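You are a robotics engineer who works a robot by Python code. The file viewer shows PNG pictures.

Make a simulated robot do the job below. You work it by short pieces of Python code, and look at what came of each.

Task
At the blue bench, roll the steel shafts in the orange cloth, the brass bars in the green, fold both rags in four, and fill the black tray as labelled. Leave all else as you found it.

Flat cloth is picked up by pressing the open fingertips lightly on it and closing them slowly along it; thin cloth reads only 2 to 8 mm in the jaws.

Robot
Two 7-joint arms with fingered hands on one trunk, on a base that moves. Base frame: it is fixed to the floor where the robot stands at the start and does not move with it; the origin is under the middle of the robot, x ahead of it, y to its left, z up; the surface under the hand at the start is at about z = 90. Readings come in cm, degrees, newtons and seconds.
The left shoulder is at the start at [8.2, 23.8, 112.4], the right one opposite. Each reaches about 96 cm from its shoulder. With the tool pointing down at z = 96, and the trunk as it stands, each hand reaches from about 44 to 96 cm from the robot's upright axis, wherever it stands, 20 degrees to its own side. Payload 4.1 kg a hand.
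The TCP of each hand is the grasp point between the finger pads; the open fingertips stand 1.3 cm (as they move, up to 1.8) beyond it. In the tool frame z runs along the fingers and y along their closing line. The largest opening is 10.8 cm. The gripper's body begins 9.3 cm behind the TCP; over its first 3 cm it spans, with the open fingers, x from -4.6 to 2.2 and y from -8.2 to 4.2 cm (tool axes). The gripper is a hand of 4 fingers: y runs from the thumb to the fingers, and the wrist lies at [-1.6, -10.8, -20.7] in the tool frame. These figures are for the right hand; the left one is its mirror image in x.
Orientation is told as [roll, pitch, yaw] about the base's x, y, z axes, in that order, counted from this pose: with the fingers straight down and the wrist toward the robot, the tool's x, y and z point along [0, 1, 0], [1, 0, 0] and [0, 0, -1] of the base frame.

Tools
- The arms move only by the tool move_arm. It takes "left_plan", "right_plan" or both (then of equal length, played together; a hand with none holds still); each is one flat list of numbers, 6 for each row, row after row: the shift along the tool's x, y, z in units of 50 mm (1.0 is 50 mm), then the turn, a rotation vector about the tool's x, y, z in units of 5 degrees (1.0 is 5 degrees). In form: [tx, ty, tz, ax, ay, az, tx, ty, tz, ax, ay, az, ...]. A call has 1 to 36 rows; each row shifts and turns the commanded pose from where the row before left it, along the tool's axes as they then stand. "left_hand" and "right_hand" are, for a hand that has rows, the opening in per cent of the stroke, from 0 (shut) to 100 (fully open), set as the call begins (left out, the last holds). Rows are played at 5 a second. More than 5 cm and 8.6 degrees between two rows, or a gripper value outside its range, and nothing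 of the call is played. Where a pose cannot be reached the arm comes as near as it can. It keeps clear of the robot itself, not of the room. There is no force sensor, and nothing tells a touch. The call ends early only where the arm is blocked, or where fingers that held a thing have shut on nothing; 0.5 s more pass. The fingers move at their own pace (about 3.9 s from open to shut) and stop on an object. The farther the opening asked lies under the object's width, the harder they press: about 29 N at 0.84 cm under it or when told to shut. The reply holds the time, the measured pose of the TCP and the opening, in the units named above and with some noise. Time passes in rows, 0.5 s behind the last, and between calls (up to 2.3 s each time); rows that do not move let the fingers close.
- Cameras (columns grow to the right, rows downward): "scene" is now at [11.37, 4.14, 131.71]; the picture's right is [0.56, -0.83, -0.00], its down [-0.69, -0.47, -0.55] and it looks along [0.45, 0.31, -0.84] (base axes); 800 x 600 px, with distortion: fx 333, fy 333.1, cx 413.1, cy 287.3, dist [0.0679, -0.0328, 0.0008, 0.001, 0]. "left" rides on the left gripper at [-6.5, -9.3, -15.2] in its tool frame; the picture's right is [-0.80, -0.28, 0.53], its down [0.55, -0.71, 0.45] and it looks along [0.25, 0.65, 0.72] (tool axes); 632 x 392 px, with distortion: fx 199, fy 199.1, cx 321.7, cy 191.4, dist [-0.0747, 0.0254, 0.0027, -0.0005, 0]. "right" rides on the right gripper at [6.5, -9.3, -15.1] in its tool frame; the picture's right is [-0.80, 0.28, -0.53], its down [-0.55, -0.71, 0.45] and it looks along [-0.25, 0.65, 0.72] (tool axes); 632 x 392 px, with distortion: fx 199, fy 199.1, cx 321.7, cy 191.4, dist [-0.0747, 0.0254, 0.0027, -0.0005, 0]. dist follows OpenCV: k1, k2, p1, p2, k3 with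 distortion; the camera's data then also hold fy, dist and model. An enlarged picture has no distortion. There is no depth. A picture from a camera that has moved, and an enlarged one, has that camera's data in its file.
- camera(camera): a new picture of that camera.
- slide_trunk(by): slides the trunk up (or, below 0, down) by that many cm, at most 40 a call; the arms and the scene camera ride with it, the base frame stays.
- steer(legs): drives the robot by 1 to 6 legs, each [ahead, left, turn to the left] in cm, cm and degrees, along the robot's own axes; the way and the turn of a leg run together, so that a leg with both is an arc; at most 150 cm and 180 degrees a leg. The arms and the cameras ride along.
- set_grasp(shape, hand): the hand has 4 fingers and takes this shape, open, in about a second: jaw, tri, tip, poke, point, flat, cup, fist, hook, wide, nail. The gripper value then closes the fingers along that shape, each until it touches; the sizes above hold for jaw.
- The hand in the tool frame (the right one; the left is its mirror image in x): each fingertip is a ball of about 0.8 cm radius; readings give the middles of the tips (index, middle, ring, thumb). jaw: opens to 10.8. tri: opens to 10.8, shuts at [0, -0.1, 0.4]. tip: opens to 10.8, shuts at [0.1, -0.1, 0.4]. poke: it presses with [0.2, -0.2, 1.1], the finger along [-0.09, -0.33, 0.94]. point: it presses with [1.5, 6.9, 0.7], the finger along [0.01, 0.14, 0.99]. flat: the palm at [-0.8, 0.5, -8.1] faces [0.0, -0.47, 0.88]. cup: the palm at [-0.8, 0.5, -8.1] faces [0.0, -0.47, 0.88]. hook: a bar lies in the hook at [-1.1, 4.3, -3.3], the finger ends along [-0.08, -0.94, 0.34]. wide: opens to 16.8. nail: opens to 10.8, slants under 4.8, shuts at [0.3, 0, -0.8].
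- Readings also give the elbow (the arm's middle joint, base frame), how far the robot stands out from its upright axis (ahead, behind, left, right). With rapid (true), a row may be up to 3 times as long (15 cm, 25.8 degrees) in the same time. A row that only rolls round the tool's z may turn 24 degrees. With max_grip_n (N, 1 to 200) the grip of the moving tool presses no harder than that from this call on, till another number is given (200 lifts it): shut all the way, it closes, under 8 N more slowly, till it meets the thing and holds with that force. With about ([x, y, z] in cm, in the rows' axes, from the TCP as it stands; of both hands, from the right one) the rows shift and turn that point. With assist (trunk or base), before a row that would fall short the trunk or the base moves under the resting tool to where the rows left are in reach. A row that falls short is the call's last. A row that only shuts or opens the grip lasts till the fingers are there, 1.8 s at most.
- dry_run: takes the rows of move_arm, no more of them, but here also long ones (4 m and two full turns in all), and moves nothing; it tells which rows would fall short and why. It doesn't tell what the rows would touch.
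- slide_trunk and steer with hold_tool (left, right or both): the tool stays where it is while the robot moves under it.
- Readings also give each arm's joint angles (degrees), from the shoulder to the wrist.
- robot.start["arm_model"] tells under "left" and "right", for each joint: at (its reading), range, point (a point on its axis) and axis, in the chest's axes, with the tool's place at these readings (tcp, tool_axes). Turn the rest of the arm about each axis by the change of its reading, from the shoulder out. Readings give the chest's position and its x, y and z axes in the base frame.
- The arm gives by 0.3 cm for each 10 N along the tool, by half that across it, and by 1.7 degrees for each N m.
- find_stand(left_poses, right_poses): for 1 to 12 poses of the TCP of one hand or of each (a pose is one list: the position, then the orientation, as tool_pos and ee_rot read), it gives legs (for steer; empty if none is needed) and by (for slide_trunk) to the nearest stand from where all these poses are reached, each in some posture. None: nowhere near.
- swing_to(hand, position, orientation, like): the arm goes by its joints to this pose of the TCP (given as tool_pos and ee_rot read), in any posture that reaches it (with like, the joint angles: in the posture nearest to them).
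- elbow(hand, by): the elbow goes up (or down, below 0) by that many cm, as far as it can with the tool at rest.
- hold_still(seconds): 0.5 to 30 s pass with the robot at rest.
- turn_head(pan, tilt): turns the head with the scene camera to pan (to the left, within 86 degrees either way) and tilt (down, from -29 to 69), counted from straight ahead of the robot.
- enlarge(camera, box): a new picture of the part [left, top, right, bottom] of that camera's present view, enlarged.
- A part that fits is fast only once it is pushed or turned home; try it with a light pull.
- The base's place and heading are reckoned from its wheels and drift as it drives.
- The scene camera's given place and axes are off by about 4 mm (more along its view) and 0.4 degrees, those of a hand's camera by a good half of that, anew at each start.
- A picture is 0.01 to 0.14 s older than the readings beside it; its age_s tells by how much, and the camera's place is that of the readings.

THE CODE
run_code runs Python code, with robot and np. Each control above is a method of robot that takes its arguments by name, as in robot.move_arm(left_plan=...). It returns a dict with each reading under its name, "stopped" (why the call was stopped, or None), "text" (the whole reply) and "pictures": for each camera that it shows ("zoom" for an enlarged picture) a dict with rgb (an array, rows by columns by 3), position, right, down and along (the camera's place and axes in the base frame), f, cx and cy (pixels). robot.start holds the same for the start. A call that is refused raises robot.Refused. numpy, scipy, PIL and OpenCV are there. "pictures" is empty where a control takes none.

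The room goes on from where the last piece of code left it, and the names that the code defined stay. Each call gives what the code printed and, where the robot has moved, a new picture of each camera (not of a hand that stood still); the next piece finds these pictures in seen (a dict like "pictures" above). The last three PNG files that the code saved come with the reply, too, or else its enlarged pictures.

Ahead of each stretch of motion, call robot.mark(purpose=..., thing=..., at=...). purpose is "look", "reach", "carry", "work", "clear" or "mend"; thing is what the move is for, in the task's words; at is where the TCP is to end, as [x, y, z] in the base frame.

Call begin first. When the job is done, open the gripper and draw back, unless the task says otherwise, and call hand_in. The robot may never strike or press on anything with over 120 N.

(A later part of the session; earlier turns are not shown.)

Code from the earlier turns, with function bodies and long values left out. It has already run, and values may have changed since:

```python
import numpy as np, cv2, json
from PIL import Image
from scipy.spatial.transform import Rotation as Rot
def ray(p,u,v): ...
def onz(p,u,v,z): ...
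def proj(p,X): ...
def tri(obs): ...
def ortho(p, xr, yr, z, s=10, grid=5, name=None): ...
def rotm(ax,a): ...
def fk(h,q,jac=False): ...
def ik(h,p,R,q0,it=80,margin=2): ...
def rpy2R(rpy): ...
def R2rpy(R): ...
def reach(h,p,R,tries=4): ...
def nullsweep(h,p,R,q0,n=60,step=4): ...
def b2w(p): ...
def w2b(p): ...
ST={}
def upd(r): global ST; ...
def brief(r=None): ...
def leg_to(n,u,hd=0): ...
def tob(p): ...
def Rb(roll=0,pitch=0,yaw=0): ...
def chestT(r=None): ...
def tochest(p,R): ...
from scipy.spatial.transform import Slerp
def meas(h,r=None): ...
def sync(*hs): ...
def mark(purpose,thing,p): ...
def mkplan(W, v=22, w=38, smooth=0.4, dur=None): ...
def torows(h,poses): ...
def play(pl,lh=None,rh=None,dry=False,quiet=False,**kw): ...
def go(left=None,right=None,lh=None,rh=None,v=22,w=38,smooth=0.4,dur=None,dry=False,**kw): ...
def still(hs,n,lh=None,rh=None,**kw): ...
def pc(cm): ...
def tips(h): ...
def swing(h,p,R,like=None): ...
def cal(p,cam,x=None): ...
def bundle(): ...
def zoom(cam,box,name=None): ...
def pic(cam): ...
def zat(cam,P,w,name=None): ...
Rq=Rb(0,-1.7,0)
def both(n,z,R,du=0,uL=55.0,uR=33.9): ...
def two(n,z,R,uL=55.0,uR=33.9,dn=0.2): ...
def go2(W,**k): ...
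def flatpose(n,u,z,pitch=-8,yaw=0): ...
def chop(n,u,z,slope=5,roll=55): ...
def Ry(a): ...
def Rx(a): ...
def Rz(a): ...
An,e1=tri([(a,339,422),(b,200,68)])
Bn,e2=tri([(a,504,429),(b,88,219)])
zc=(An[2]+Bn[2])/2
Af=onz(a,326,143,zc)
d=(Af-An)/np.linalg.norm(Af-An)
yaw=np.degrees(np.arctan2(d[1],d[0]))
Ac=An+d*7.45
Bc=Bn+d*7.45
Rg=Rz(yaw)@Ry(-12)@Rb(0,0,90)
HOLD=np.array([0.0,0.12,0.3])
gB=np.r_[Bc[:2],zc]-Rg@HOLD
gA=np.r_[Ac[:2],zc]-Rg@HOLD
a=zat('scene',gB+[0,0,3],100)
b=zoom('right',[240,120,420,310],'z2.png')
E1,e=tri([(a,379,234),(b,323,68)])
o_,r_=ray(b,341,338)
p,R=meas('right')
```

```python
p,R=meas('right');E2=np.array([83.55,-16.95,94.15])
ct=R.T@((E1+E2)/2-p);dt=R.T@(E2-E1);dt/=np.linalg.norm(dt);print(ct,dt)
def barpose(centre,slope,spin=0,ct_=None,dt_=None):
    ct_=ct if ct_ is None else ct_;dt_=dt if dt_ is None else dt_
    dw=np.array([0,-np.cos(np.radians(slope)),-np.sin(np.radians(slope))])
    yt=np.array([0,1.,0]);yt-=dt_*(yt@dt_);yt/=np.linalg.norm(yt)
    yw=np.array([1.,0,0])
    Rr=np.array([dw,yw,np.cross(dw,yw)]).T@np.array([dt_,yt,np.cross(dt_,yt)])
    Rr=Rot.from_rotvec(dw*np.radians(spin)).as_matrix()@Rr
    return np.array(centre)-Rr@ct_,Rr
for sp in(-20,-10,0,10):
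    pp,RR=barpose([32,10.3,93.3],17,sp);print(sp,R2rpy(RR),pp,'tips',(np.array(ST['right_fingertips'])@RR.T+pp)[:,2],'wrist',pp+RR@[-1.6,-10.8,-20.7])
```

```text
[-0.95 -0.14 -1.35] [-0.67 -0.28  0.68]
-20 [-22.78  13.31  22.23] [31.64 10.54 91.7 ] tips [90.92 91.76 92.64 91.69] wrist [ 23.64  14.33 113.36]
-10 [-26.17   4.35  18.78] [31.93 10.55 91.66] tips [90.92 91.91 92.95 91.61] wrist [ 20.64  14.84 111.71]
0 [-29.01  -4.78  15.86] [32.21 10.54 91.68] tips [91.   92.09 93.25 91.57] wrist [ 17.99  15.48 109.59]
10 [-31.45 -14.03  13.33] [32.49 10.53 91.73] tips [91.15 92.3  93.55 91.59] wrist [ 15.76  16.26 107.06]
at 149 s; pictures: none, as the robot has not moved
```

```python
pp,RR=barpose([32,10.3,93.3],17,-15)
Rm1=Rz(-10)@Rb(0,0,90);Rm2=Slerp([0,1],Rot.from_matrix([Rm1,RR]))(0.6).as_matrix()
Wp=[(gB+[-2,0,7.5],Rg),([64,-9,101],Rm1),([45,3,100],Rm2),(pp+[0,0,4.5],RR)]
go(right=Wp+[(pp,RR)],dry=True)
mark('carry','brass bar',pp)
go(right=Wp,v=[6,12,14,12],w=28,smooth=0.8)
print(tips('right'))
a=zat('scene',pp+[0,0,5],160,'z1.png');b=zoom('right',[240,120,420,310],'z2.png')
```

```text
16 rows: every row is in reach
right fingertips at the last pose, as now bent (base frame): [[27.1, 20.3, 90.9], [28.4, 19.2, 91.7], [29.6, 18.3, 92.8], [26.8, 19.5, 91.7]]
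right t 156.0 at [31.74, 10.39, 96.09] err [-0.04, -0.16, -0.09] [-0.1, 0.1, 0.4] open 0.03 elb [ 43.26 -11.12 125.9 ] q [77, 26, -102, 134, 48, -109, 115]
[[32.12 11.07 95.26]
 [32.57  9.61 96.21]
 [33.95  8.55 96.98]
 [31.65 10.73 96.07]]
at 156 s; pictures: scene, right, z1.png, z2.png
```

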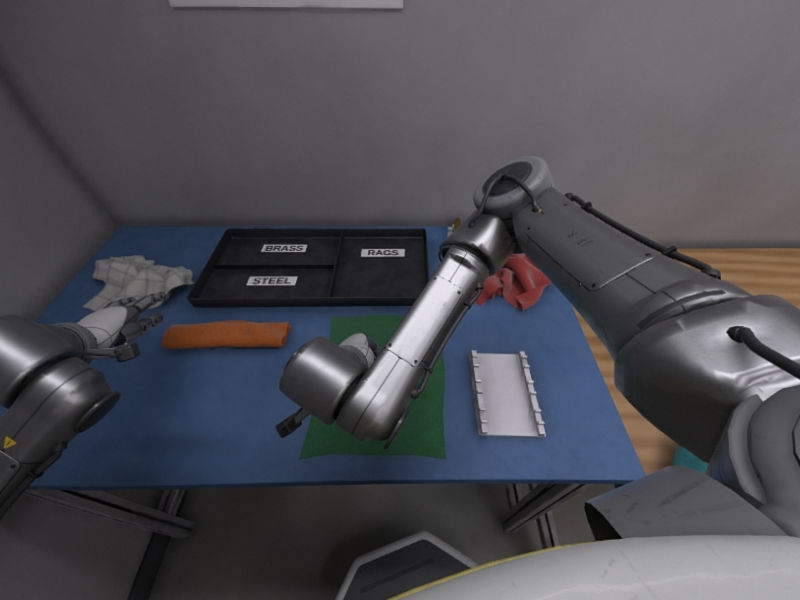

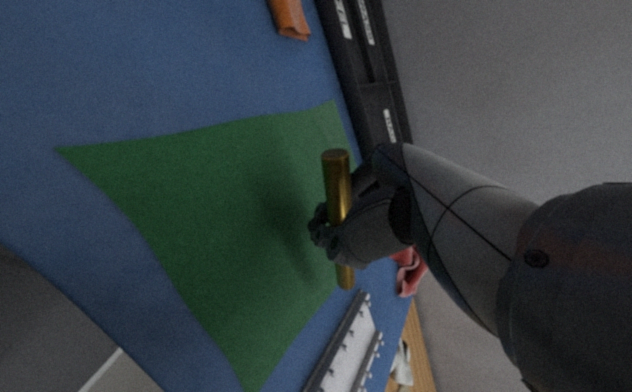

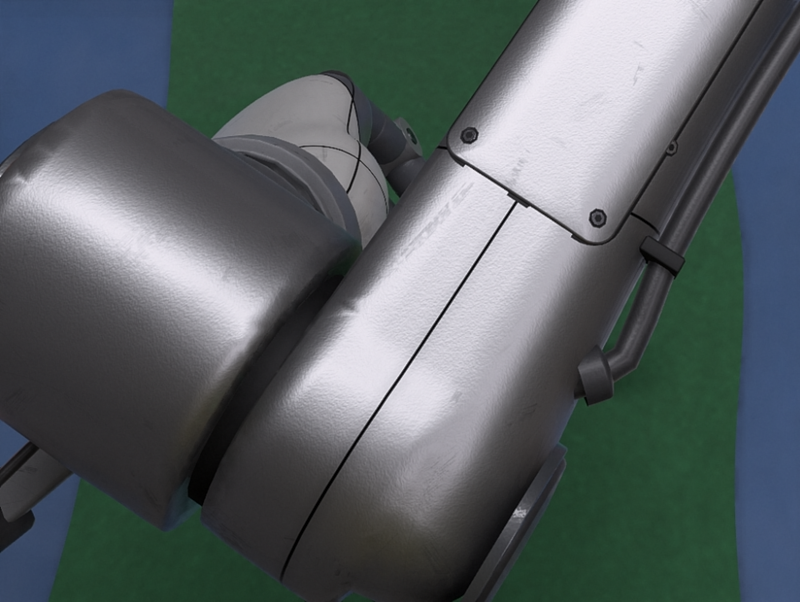

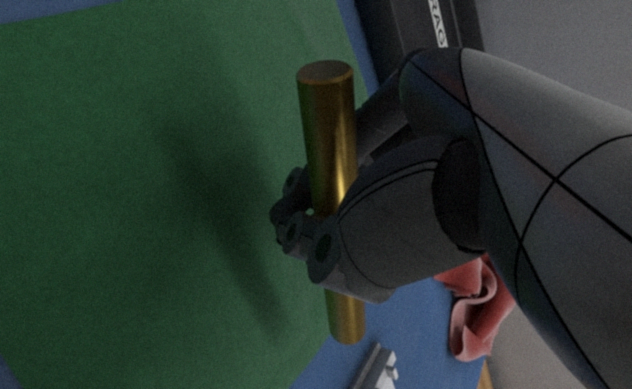

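```python
go(right=[(pp+[0,0,0.2],RR)],v=5)
print(tips('right'))
b=zoom('right',[220,120,420,310],'z1.png')
mark('clear','brass bar',pp+[0,0,0.2])
still(['right'],1,rh=pc(1.3))
print(tips('right'))
b=zoom('right',[220,120,420,310],'z2.png')
still(['right'],1,rh=pc(2.0))
print(tips('right'))
b=zoom('right',[220,120,420,310],'z3.png')
```

```text
right t 157.9 at [31.73, 10.43, 91.81] err [-0.06, -0.11, -0.07] [-0.2, 0.1, 0.4] open 0.03 elb [ 42.94  -8.82 126.8 ] q [80, 23, -112, 130, 46, -101, 120]
[[32.12 11.09 91.04]
 [32.47  9.57 91.9 ]
 [33.94  8.6  92.7 ]
 [31.63 10.78 91.79]]
right t 159.2 at [31.67, 10.46, 91.84] err [-0.11, -0.08, -0.04] [-0.1, 0.0, 0.4] open 1.56 elb [ 42.94  -8.82 126.8 ] q [80, 23, -112, 130, 46, -101, 120]
[[32.86 11.55 90.88]
 [33.42  9.97 91.67]
 [33.88  8.52 92.78]
 [30.18  9.76 91.89]]
right t 160.4 at [31.69, 10.46, 91.86] err [-0.09, -0.08, -0.02] [-0.1, 0.0, 0.4] open 1.97 elb [ 42.97  -8.72 126.8 ] q [80, 23, -112, 130, 46, -101, 120]
[[32.88 11.55 90.9 ]
 [33.71 10.26 91.59]
 [34.44  8.76 92.68]
 [30.02  9.58 91.91]]
at 161 s; pictures: scene, right, z1.png, z2.png, z3.png
```

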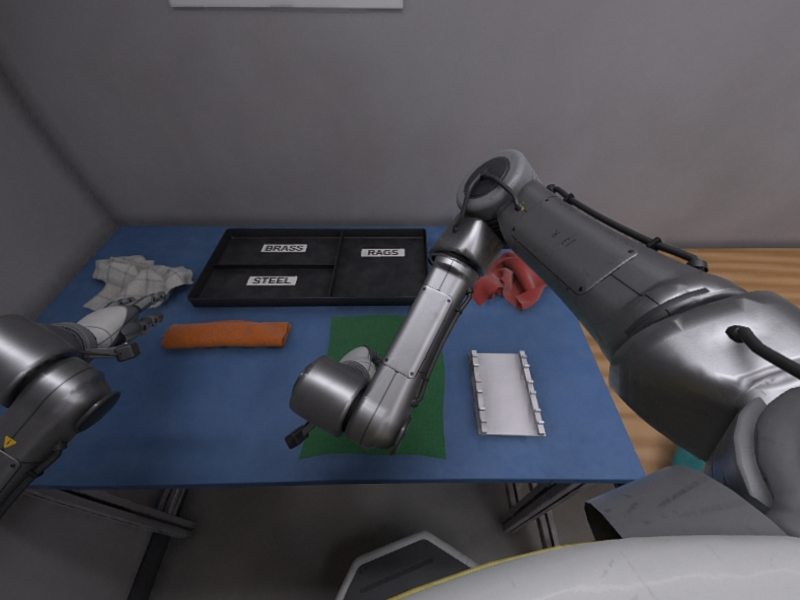

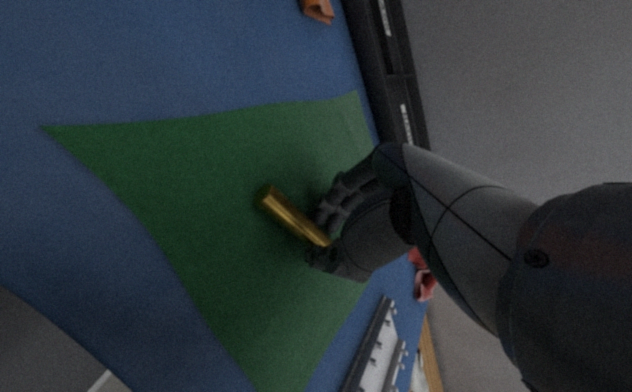

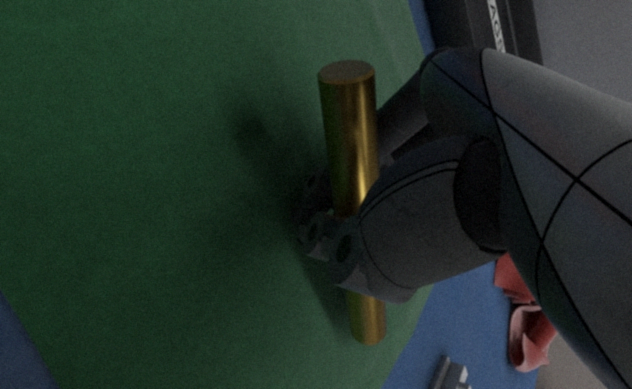

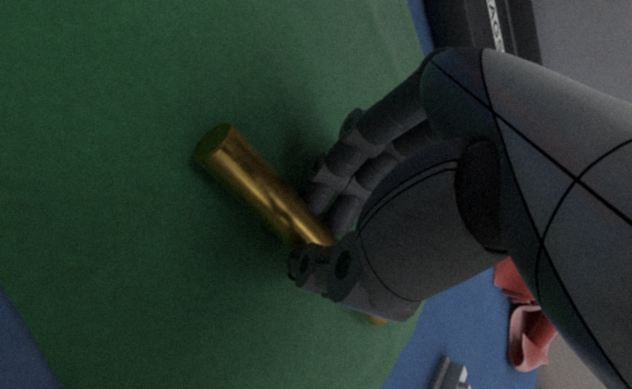

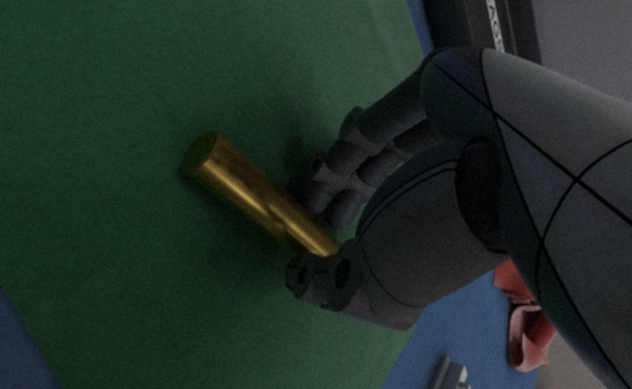

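```python
mark('clear','brass bar',pp+[1,0,6])
go(right=[(pp+[0,0,1],RR),(pp+[0,0,4],RR),([38,6,99],Rb(-10,3,30))],rh=pc(3.3),v=[2,10,15])
Rg=Rz(yaw)@Rb(0,0,90)
gA=np.r_[Ac[:2],zc]-Rg@np.array([0,0.12,0.35])
go(right=[([64,-7,101],Rg),(gA+[0,0,5],Rg),(gA,Rg)],dry=True)
C,o=chestT()
for dz in(0,-6,-10):
  for dn in(0,3,5):
    q,e=ik('right',*tochest(gA-[dn,0,dz],Rg),[62,52,-67,46,122,-54,-83],it=150);print(dz,dn,np.round(q),round(e,2))
a=zat('scene',[32,10,91],200,'z1.png');b=zat('right',[32,10,91],300,'z2.png')
```

```text
right t 163.7 at [37.94, 5.93, 98.92] err [-0.06, -0.07, -0.08] [-0.1, -0.3, 0.3] open 3.26 elb [ 43.91 -24.02 134.4 ] q [84, 49, -115, 143, 25, -83, 112]
14 rows: right hand would fall short: row 12, 13, 14 (row 12: joint 3 at its end (1 is at the shoulder); short by 1.2 cm and 0.0 degrees; the last pose is in reach with the trunk moved by -10.0 cm; with assist the robot looks for a place from which the rows are in reach)
right fingertips at the last pose, as now bent (base frame): [[74.9, 17.1, 92.2], [76.7, 17.5, 92.2], [78.5, 18.1, 92.6], [77.3, 12.6, 92.3]]
0 0 [ 70.  30. -34.   8.  92. -77. -89.] 2.48
0 3 [ 67.  41. -67.  32. 123. -66. -79.] 0.01
0 5 [ 64.  49. -70.  48. 123. -59. -72.] 0.0
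-6 0 [ 72.  33. -34.  14.  91. -80. -83.] 0.92
-6 3 [ 69.  49. -70.  45. 124. -65. -71.] 0.0
-6 5 [ 68.  54. -72.  57. 124. -60. -66.] 0.0
-10 0 [ 72.  36. -34.  21.  91. -82. -78.] 0.19
-10 3 [ 72.  53. -70.  50. 124. -66. -67.] 0.01
-10 5 [ 71.  57. -72.  60. 124. -62. -63.] 0.0
at 164 s; pictures: scene, right, z1.png, z2.png
```

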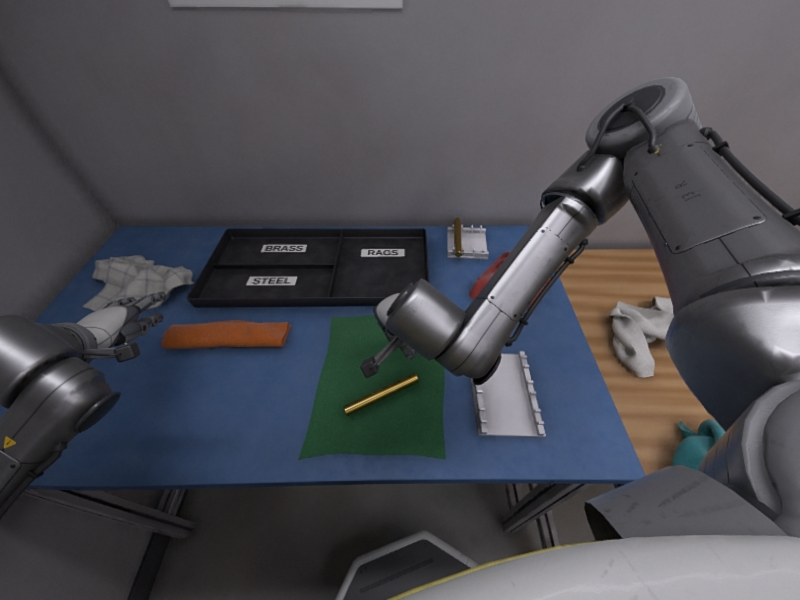

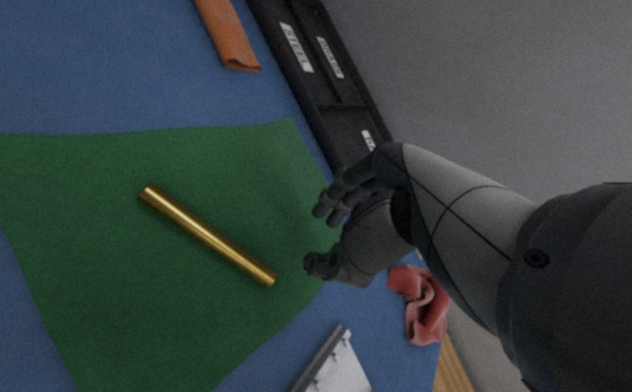

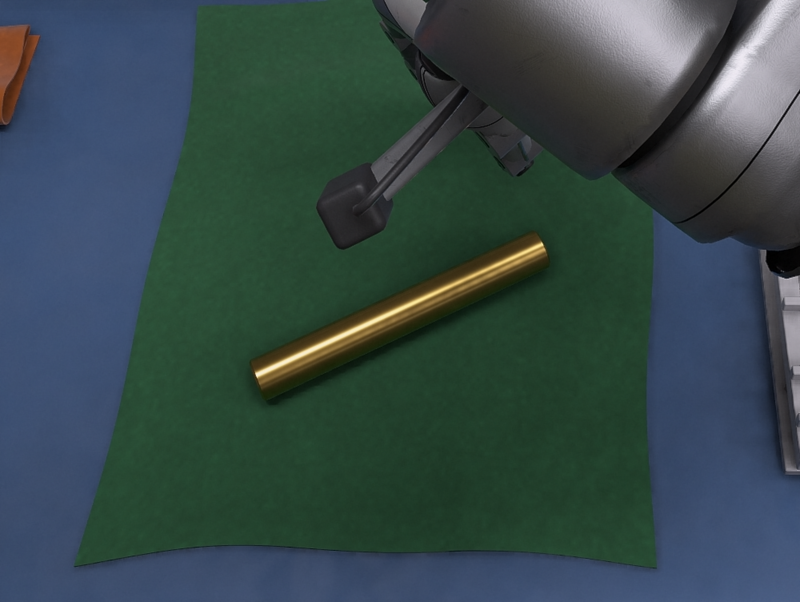

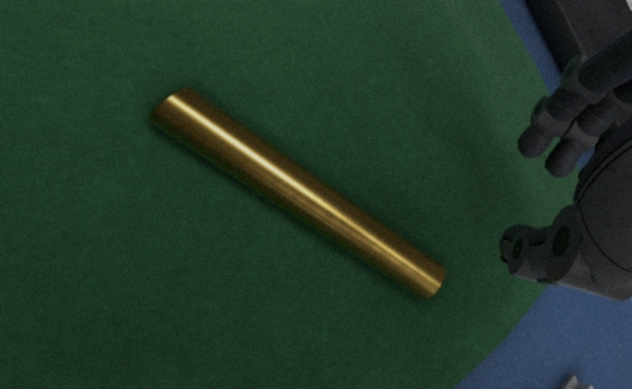

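```python
EL,e1=tri([(a,261,380),(b,166,106)]);ER,e2=tri([(a,540,250),(b,436,283)]);print(EL,e1,ER,e2)
EL=onz(a,261,380,90.95);ER=onz(a,540,250,90.95);print(EL,ER)
for uv in[(75,567),(120,557),(200,546),(400,552),(600,559),(657,569),(197,8)]: print(uv,onz(a,*uv,89.95))
cB=(EL+ER)/2;dB=EL-ER;yB=np.degrees(np.arctan2(-dB[0],dB[1]));print(cB,yB)
sync('right')
R1=Rb(0,0,yB);g1=np.r_[cB[:2],91.42]-R1@np.array([0,0.12,0])
p1=np.array([32.0,10.6,91.42])
Wp=[(g1+[0,0,3.5],R1),(g1,R1)]
go(right=Wp+[(p1+[0,0,0.8],Rb()),(p1,Rb())],dry=True);
```

```text
[28.03 16.08 91.6 ] [0.03, 0.03] [34.68  3.17 91.58] [0.08, 0.08]
[28.31 16.24 90.95] [34.91  3.18 90.95]
(75, 567) [20.5  23.41 89.95]
(120, 557) [20.9  21.54 89.95]
(200, 546) [21.36 18.13 89.95]
(400, 552) [21.13  9.35 89.95]
(600, 559) [20.87  0.62 89.95]
(657, 569) [20.47 -1.83 89.95]
(197, 8) [50.62 23.12 89.95]
[31.61  9.71 90.95] 26.801193018626066
9 rows: every row is in reach
right fingertips at the last pose, as now bent (base frame): [[29.4, 21.4, 91.0], [29.8, 19.6, 91.0], [30.5, 17.8, 91.4], [24.9, 18.8, 91.1]]
at 164 s; pictures: scene
```

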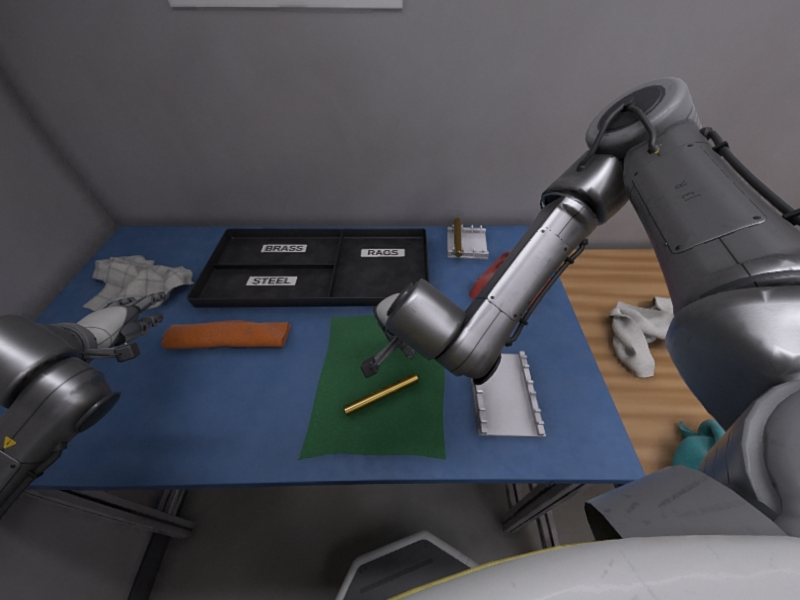

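```python
mark('mend','brass bar, lay it square on the green cloth',p1)
go(right=Wp,v=[15,6],rh=pc(3.5))
still(['right'],1,rh=0,max_grip_n=16)
print(tips('right'))
go(right=[(g1+[0,0,0.9],R1),(p1+[0,0,0.9],Rb(0,0,1)),(p1,Rb(0,0,1))],v=[4,4,3],w=25)
b=zoom('right',[200,140,420,310],'z2.png');print(tips('right'))
mark('clear','brass bar',p1+[3,0,6])
still(['right'],1,rh=pc(2.7))
go(right=[(p1+[0,0,3.5],None),([42,3,100],Rb(0,0,35))],v=[10,16])
a=zat('scene',[32,10,91],200,'z1.png');b=zat('right',[32,10,91],300,'z3.png')
```

```text
right t 165.8 at [31.43, 9.75, 91.38] err [-0.07, 0.09, -0.04] [-0.1, 0.0, -0.2] open 3.37 elb [ 43.01 -20.9  123.6 ] q [70, 38, -118, 138, 9, -88, 125]
right t 167.3 at [31.45, 9.75, 91.38] err [-0.05, 0.1, -0.04] [-0.0, 0.1, -0.2] open 1.5 elb [ 43.01 -20.9  123.6 ] q [70, 38, -118, 138, 9, -88, 125]
[[32.44 11.17 90.99]
 [33.24  9.55 90.98]
 [33.88  7.86 91.42]
 [30.02  9.01 91.09]]
right t 169.8 at [31.96, 10.69, 91.44] err [-0.04, 0.09, 0.02] [-0.1, 0.2, 0.0] open 1.39 elb [ 41.74 -17.25 119.3 ] q [65, 31, -107, 135, 24, -107, 141]
[[33.49 11.66 91.01]
 [33.49  9.74 91.04]
 [33.34  7.94 91.48]
 [30.35 10.63 91.16]]
right t 171.2 at [31.93, 10.71, 91.38] err [-0.07, 0.11, -0.04] [-0.1, 0.1, 0.1] open 2.69 elb [ 41.74 -17.25 119.2 ] q [65, 31, -107, 135, 24, -107, 141]
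right t 173.3 at [41.95, 3.01, 99.94] err [-0.05, 0.01, -0.06] [-0.0, 0.4, 0.1] open 2.72 elb [ 40.2  -35.11 134.5 ] q [77, 65, -111, 140, 16, -62, 102]
at 173 s; pictures: scene, right, z2.png, z1.png, z3.png
```

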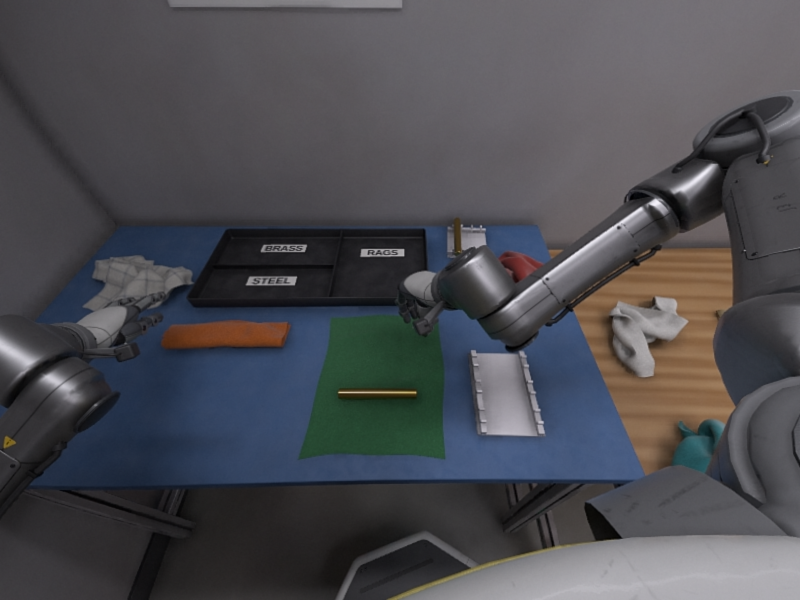

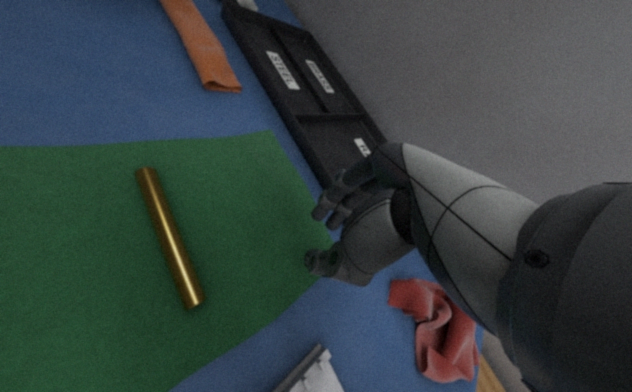

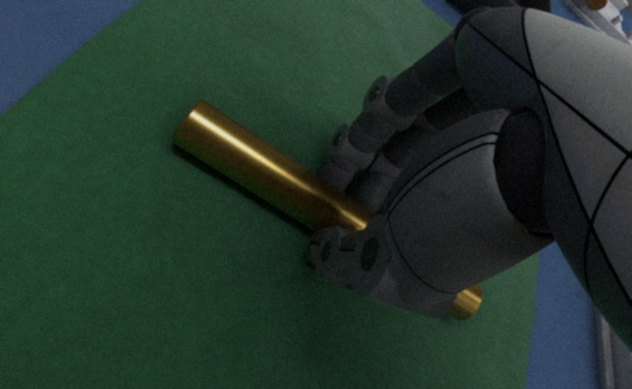

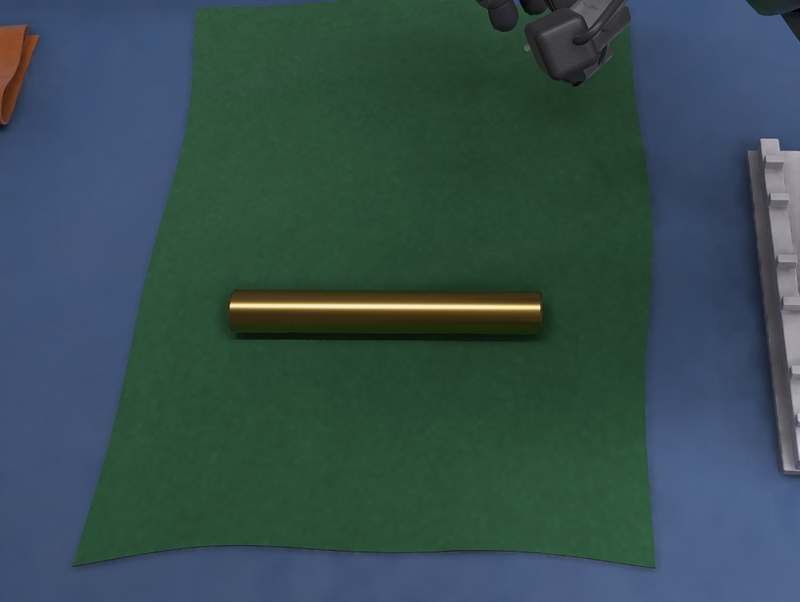

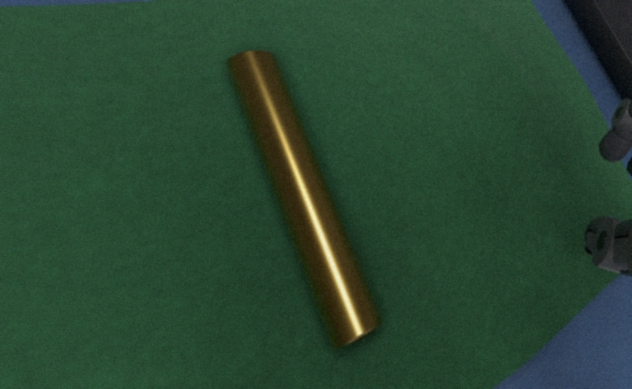

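```python
print(onz(a,231,311,90.95),onz(a,541,313,90.95))
mark('reach','brass bar',gA+[0,0,4])
upd(robot.steer(legs=[leg_to(-5,2.3,18.2)]));brief();sync()
a=zat('scene',[76,-11,92.6],100,'z1.png')
Wp=[([66,-6,100.5],Rz(yaw-10)@Rb(0,0,90)),(gA+[0,0,4.2],Rg)]
go(right=Wp+[(gA,Rg)],dry=True)
go(right=Wp,rh=pc(3.5),v=[20,14])
a=zat('scene',[76,-11,92.6],100,'z1.png');b=zat('right',[76,-10,92.6],220,'z2.png')
```

```text
[31.66 18.08 90.95] [31.6   3.09 90.95]
t 174.9 stopped None | robot n,u,hd [-4.58  2.1 ] 18.1 out [69.0, 29.0, 60.0, 59.0] chest z 132.05
  left nuz [39.97, 48.89, 101.0] rpy [ 0.  -4.9 17.7] open 0.0 flat q [16.1, 51.0, -26.3, 130.0, 23.9, -81.2, 50.4] elb [ -2.65  57.77 109.  ]
  right nuz [46.98, 3.05, 99.95] rpy [ 0.3  0.2 35. ] open 2.72 jaw q [76.9, 65.3, -111.0, 140.2, 15.6, -61.8, 102.1] elb [ 45.26 -35.03 134.5 ]
12 rows: every row is in reach
right fingertips at the last pose, as now bent (base frame): [[75.1, 16.7, 92.2], [77.0, 17.2, 92.1], [78.7, 17.7, 92.6], [77.2, 12.8, 92.3]]
right t 178.6 at [77.51, -8.81, 96.86] err [0.08, 0.01, 0.04] [-0.1, 0.1, -0.1] open 3.37 elb [ 48.41 -26.69 132.8 ] q [81, 51, -134, 47, 12, 54, 72]
at 179 s; pictures: scene, right, left, z1.png, z2.png
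```

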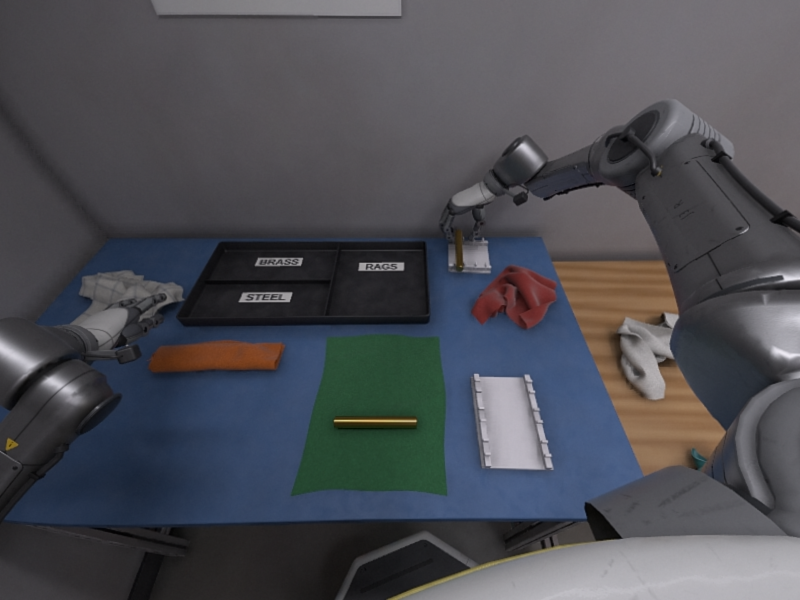

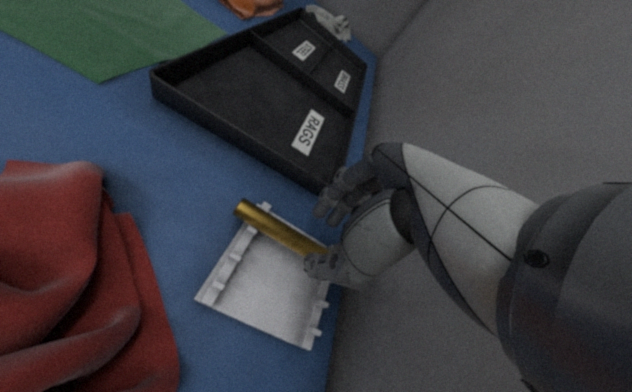

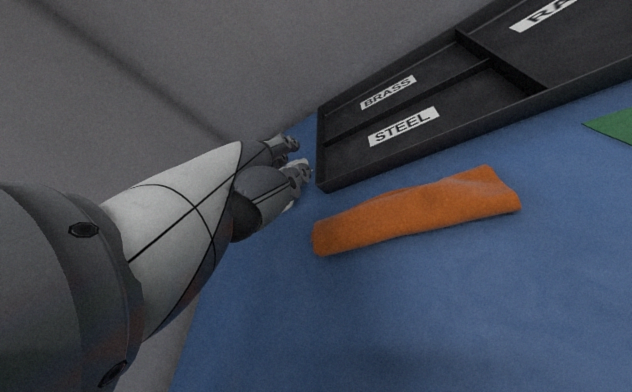

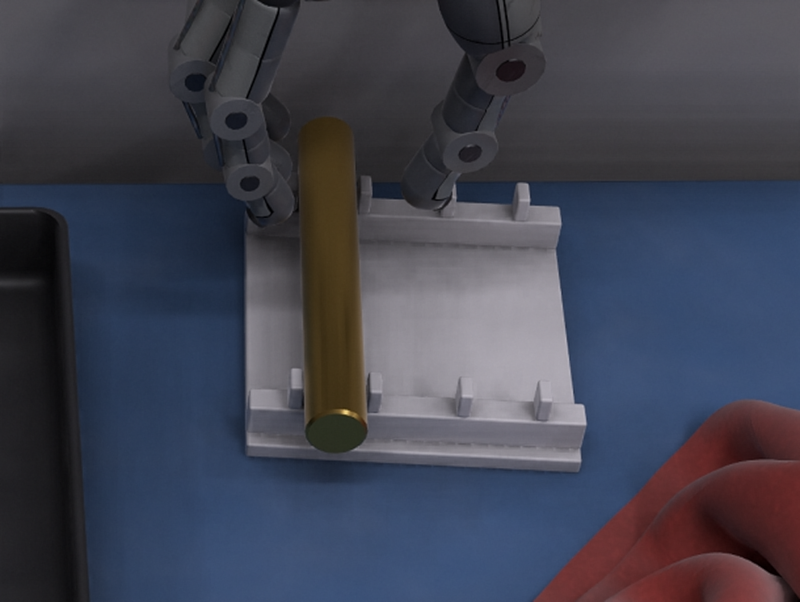

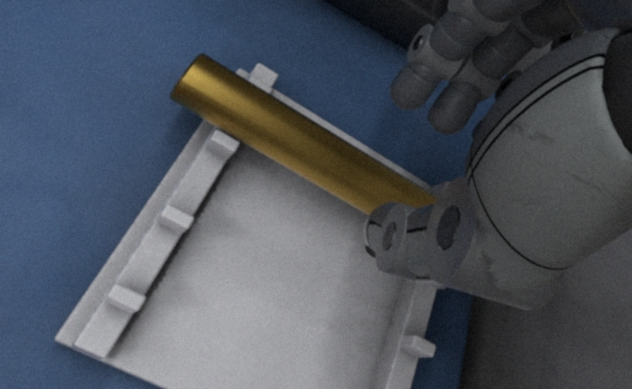

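```python
An,e1=tri([(a,336,432),(b,188,78)]);print(An,e1)
Af=onz(a,326,135,An[2]);d=(Af-An)/np.linalg.norm(Af-An);yaw=np.degrees(np.arctan2(d[1],d[0]));print(Af,yaw)
Ac=An+d*7.5;Rg=Rz(yaw)@Rb(0,0,90);gA=np.r_[Ac[:2],(An[2]+92.27)/2]-Rg@np.array([0,0.05,0.42]);print(gA)
assert abs(An[2]-92.3)<0.35
sync('right')
go(right=[(gA+[0,0,2.5],Rg),(gA,Rg)],v=6)
still(['right'],1,rh=0,max_grip_n=16)
print(tips('right'))
mark('carry','brass bar',[27.3,10.6,91.4])
go(right=[(gA+[0,0,2.2],Rg)],v=5)
print(tips('right'))
a=zat('scene',gA+[0,0,2],100,'z1.png');b=zoom('right',[200,140,420,310],'z2.png')
```

```text
[69.88 -8.26 92.32] [0.09, 0.09]
[85.05 -9.21 92.32] -3.567309686921965
[77.36 -8.78 92.71]
right t 180.2 at [77.3, -8.77, 92.67] err [-0.06, 0.01, -0.04] [-0.0, -0.2, -0.0] open 3.37 elb [ 48.01 -26.99 128.2 ] q [74, 49, -124, 41, 4, 53, 73]
right t 181.9 at [77.33, -8.75, 92.63] err [-0.03, 0.03, -0.08] [-0.1, -0.2, 0.1] open 1.33 elb [ 48.01 -26.99 128.2 ] q [74, 49, -124, 41, 4, 53, 73]
[[ 76.68  -7.33  92.16]
 [ 78.37  -7.51  92.21]
 [ 80.17  -7.55  92.69]
 [ 77.27 -10.34  92.33]]
right t 183.4 at [77.35, -8.77, 94.86] err [-0.01, 0.01, -0.05] [-0.0, -0.2, -0.0] open 1.22 elb [ 47.99 -27.71 130.1 ] q [76, 52, -124, 45, 3, 53, 75]
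[[ 76.7   -7.34  94.39]
 [ 78.4   -7.53  94.44]
 [ 80.26  -7.5   94.99]
 [ 77.3  -10.36  94.56]]
at 183 s; pictures: scene, right, z1.png, z2.png
```

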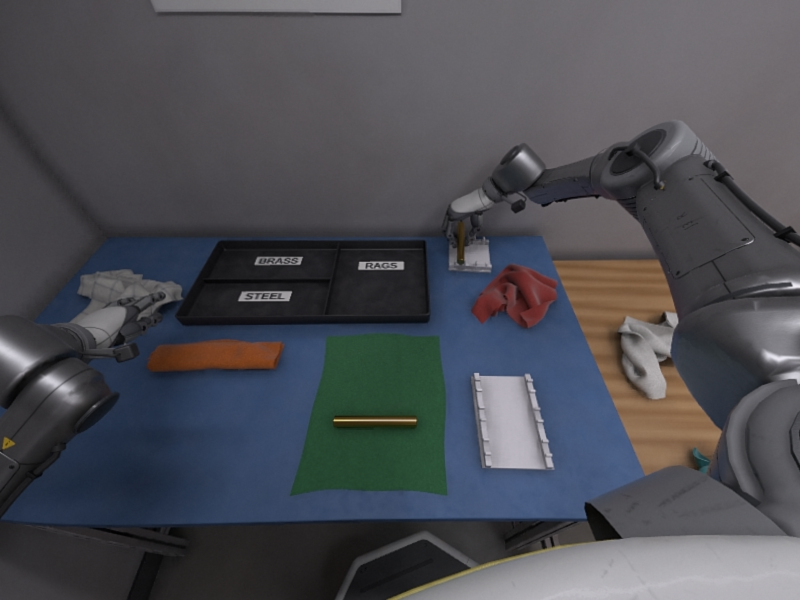

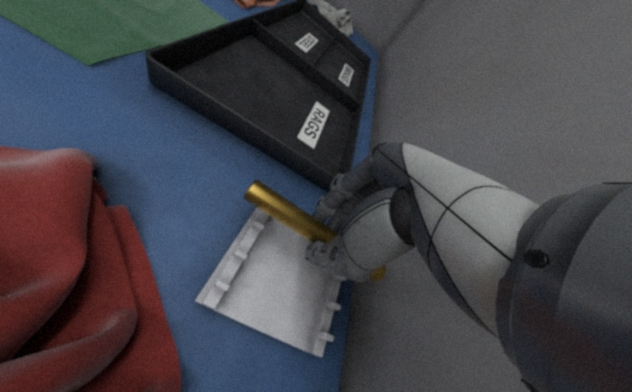

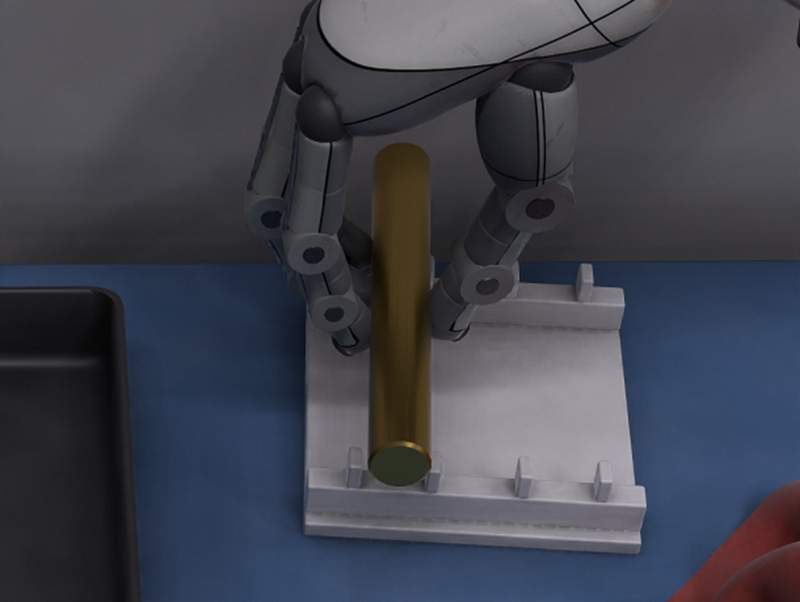

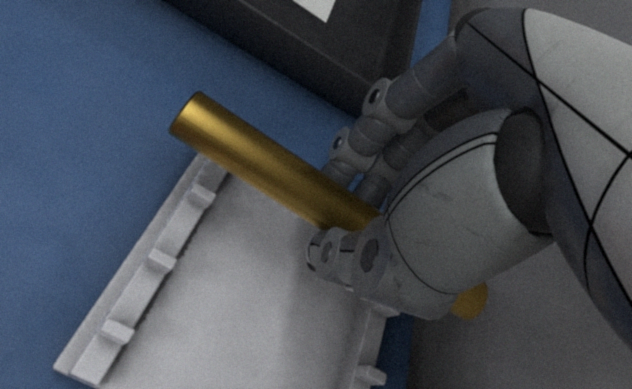

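```python
E1,e=tri([(a,400,464),(b,186,114)]);p,R=meas('right');print(E1,e,R.T@(E1-p))
Wp=[(gA+[0,0,4.5],Rg),([66,-6,100],Rz(yaw-10)@Rb(0,0,90)),([48,5,99],Rb(0,0,25))]
go(right=Wp,dry=True)
go(right=Wp,v=[8,14,16],w=30,smooth=0.8)
b=zoom('right',[200,140,420,310],'z2.png')
```

```text
[69.93 -8.24 94.4 ] [0.08, 0.08] [7.45 0.06 0.44]
13 rows: every row is in reach
right fingertips at the last pose, as now bent (base frame): [[44.6, 20.6, 98.5], [45.9, 19.3, 98.5], [47.2, 18.1, 98.9], [43.1, 18.1, 98.6]]
right t 188.5 at [47.92, 5.0, 99.0] err [-0.08, 0.0, 0.0] [0.1, 0.0, 0.3] open 1.33 elb [ 47.89 -27.68 139.  ] q [90, 56, -126, 137, 16, -64, 123]
at 188 s; pictures: scene, right, z2.png
```

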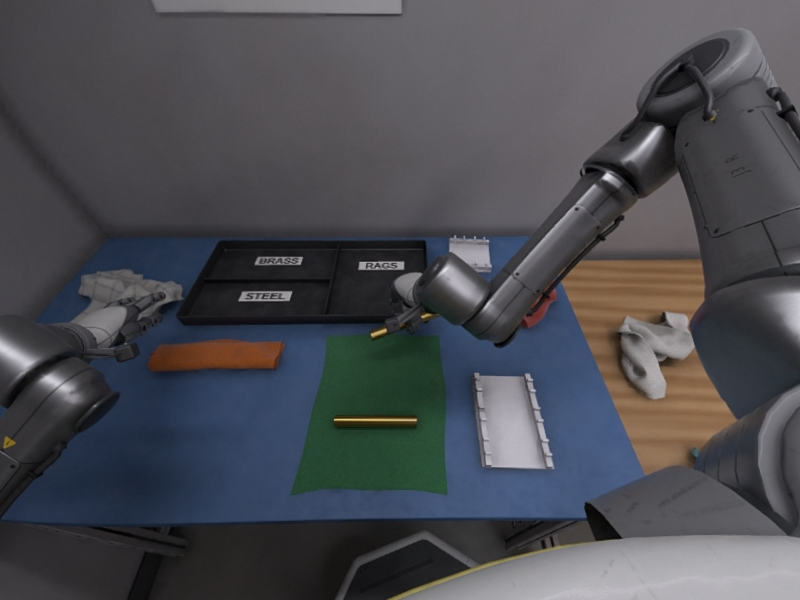

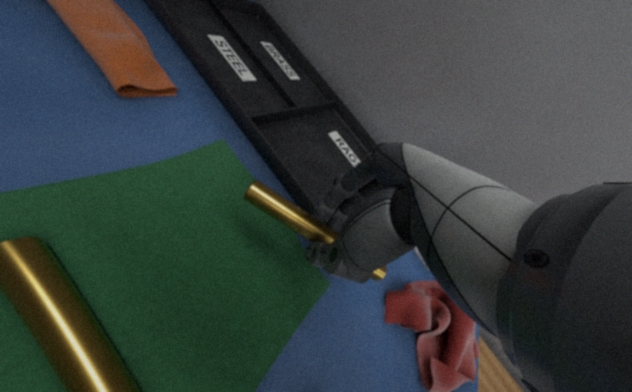

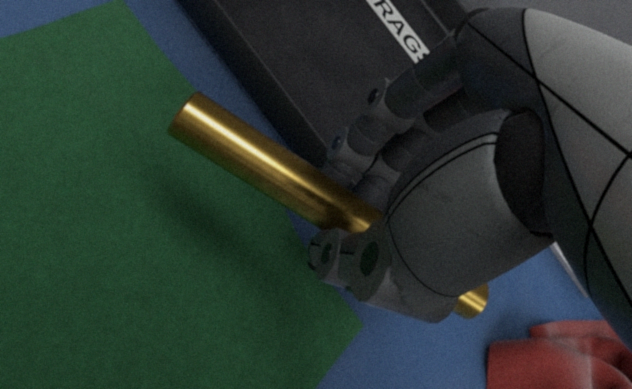

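```python
mark('carry','brass bar',[27,-13,99])
upd(robot.steer(legs=[leg_to(-25.5,1,0)]))
upd(robot.turn_head(pan=5,tilt=48));brief();sync()
a=zat('scene',[33,10,91],190,'z1.png')
```

```text
t 192.0 stopped None | robot n,u,hd [-25.95   1.24] -0.1 out [69.0, 29.0, 60.0, 53.0] chest z 132.05
  left nuz [31.51, 31.48, 100.95] rpy [ 0.  -4.8 -0.4] open 0.0 flat q [16.1, 51.0, -26.3, 130.0, 23.9, -81.2, 50.3] elb [ -6.31  53.16 109.  ]
  right nuz [25.35, -12.76, 98.93] rpy [0.1 0.  7.1] open 1.29 jaw q [90.1, 56.0, -125.5, 137.1, 15.8, -64.4, 123.1] elb [ 15.01 -43.84 139.  ]
at 192 s; pictures: scene, right, left, z1.png
```

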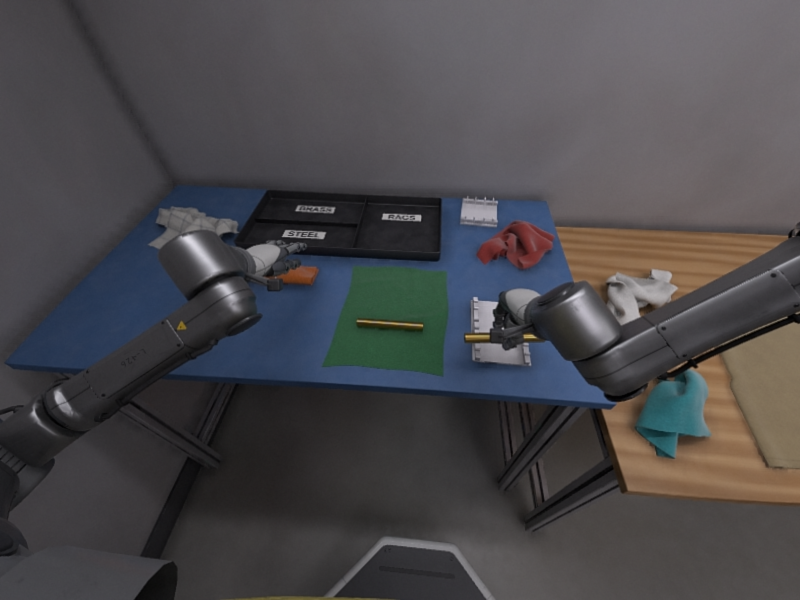

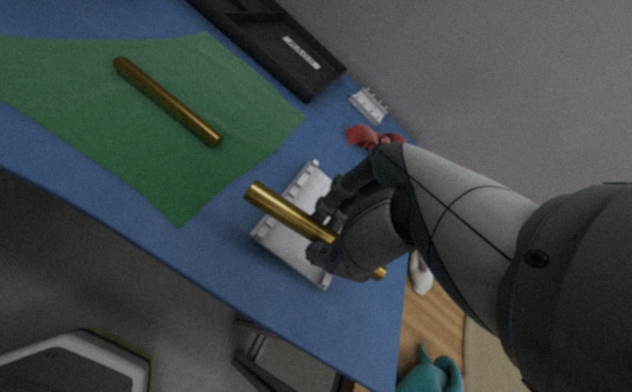

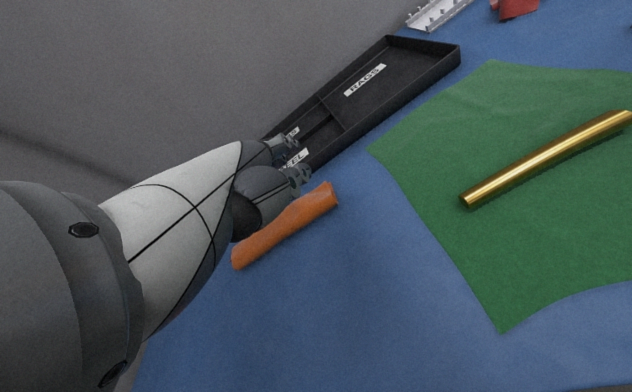

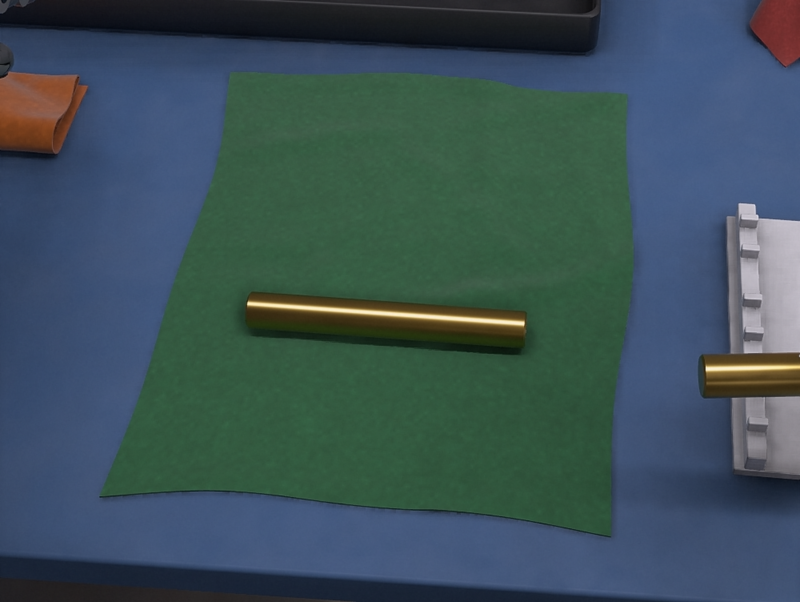

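```python
EL=onz(a,248,311,90.95);ER=onz(a,525,330,90.95);print(EL,ER)
for uv in[(100,497),(150,493),(230,491),(400,508),(550,524),(580,530),(612,537),(230,72),(400,72),(628,95)]: print(uv,onz(a,*uv,89.95))
cB=(EL+ER)/2
p2=np.array([cB[0]-4.15,cB[1],91.42]);Rp=Rb(0,0,0.5)
Wp=[(p2+[0,-3,4.5],Rp),(p2+[0,0,2.8],Rp),(p2,Rp)]
go(right=Wp,dry=True)
mark('carry','brass bar',p2)
go(right=Wp,v=[16,12,5])
mark('clear','brass bar',[24,0.5,96])
still(['right'],1,rh=pc(2.7))
go(right=[(p2+[0,0,3.8],Rp),([23.6,0.5,96],Rq)],v=[10,16])
upd(robot.set_grasp(shape='jaw',hand='left'));brief()
a=zat('scene',[30,10,91],190,'z1.png');b=zat('right',[28,10,91],330,'z2.png');c=zat('left',[28,12,91],330,'z3.png')
```

```text
[31.71 18.12 90.95] [31.74  3.14 90.95]
(100, 497) [20.64 23.47 89.95]
(150, 493) [21.07 21.06 89.95]
(230, 491) [21.52 17.12 89.95]
(400, 508) [21.31  8.6  89.95]
(550, 524) [21.08  1.2  89.95]
(580, 530) [20.89 -0.28 89.95]
(612, 537) [20.65 -1.84 89.95]
(230, 72) [50.74 23.2  89.95]
(400, 72) [51.66 12.41 89.95]
(628, 95) [50.84 -2.1  89.95]
9 rows: every row is in reach
right fingertips at the last pose, as now bent (base frame): [[24.0, 19.7, 91.0], [24.6, 17.9, 90.9], [25.2, 16.2, 91.4], [21.5, 17.9, 91.1]]
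right t 195.1 at [27.54, 10.68, 91.37] err [-0.04, 0.05, -0.05] [-0.3, -0.1, -0.0] open 1.19 elb [ 21.67 -19.73 130.2 ] q [88, 16, -114, 110, 37, -75, 133]
right t 196.4 at [27.56, 10.67, 91.38] err [-0.01, 0.03, -0.04] [-0.2, -0.1, -0.0] open 2.79 elb [ 21.67 -19.73 130.2 ] q [88, 16, -114, 110, 37, -75, 133]
right t 198.4 at [23.57, 0.49, 95.98] err [-0.03, -0.01, -0.02] [0.1, 0.2, 0.2] open 2.75 elb [ 21.38 -28.97 134.1 ] q [89, 31, -118, 130, 28, -81, 138]
t 199.3 stopped None | robot n,u,hd [-25.95   1.24] -0.1 out [65.0, 29.0, 60.0, 38.0] chest z 132.11
  left nuz [31.48, 31.56, 100.94] rpy [-0.1 -4.9 -0.4] open 10.57 jaw q [16.1, 51.0, -26.4, 129.9, 23.8, -81.1, 50.4] elb [ -6.31  53.16 109.  ]
  right nuz [23.58, 0.56, 96.0] rpy [ 0.  -1.4  0.2] open 2.75 jaw q [89.2, 30.8, -118.1, 130.3, 28.5, -81.1, 137.6] elb [ 21.41 -28.87 134.1 ]
at 199 s; pictures: scene, right, left, z1.png, z2.png, z3.png
```

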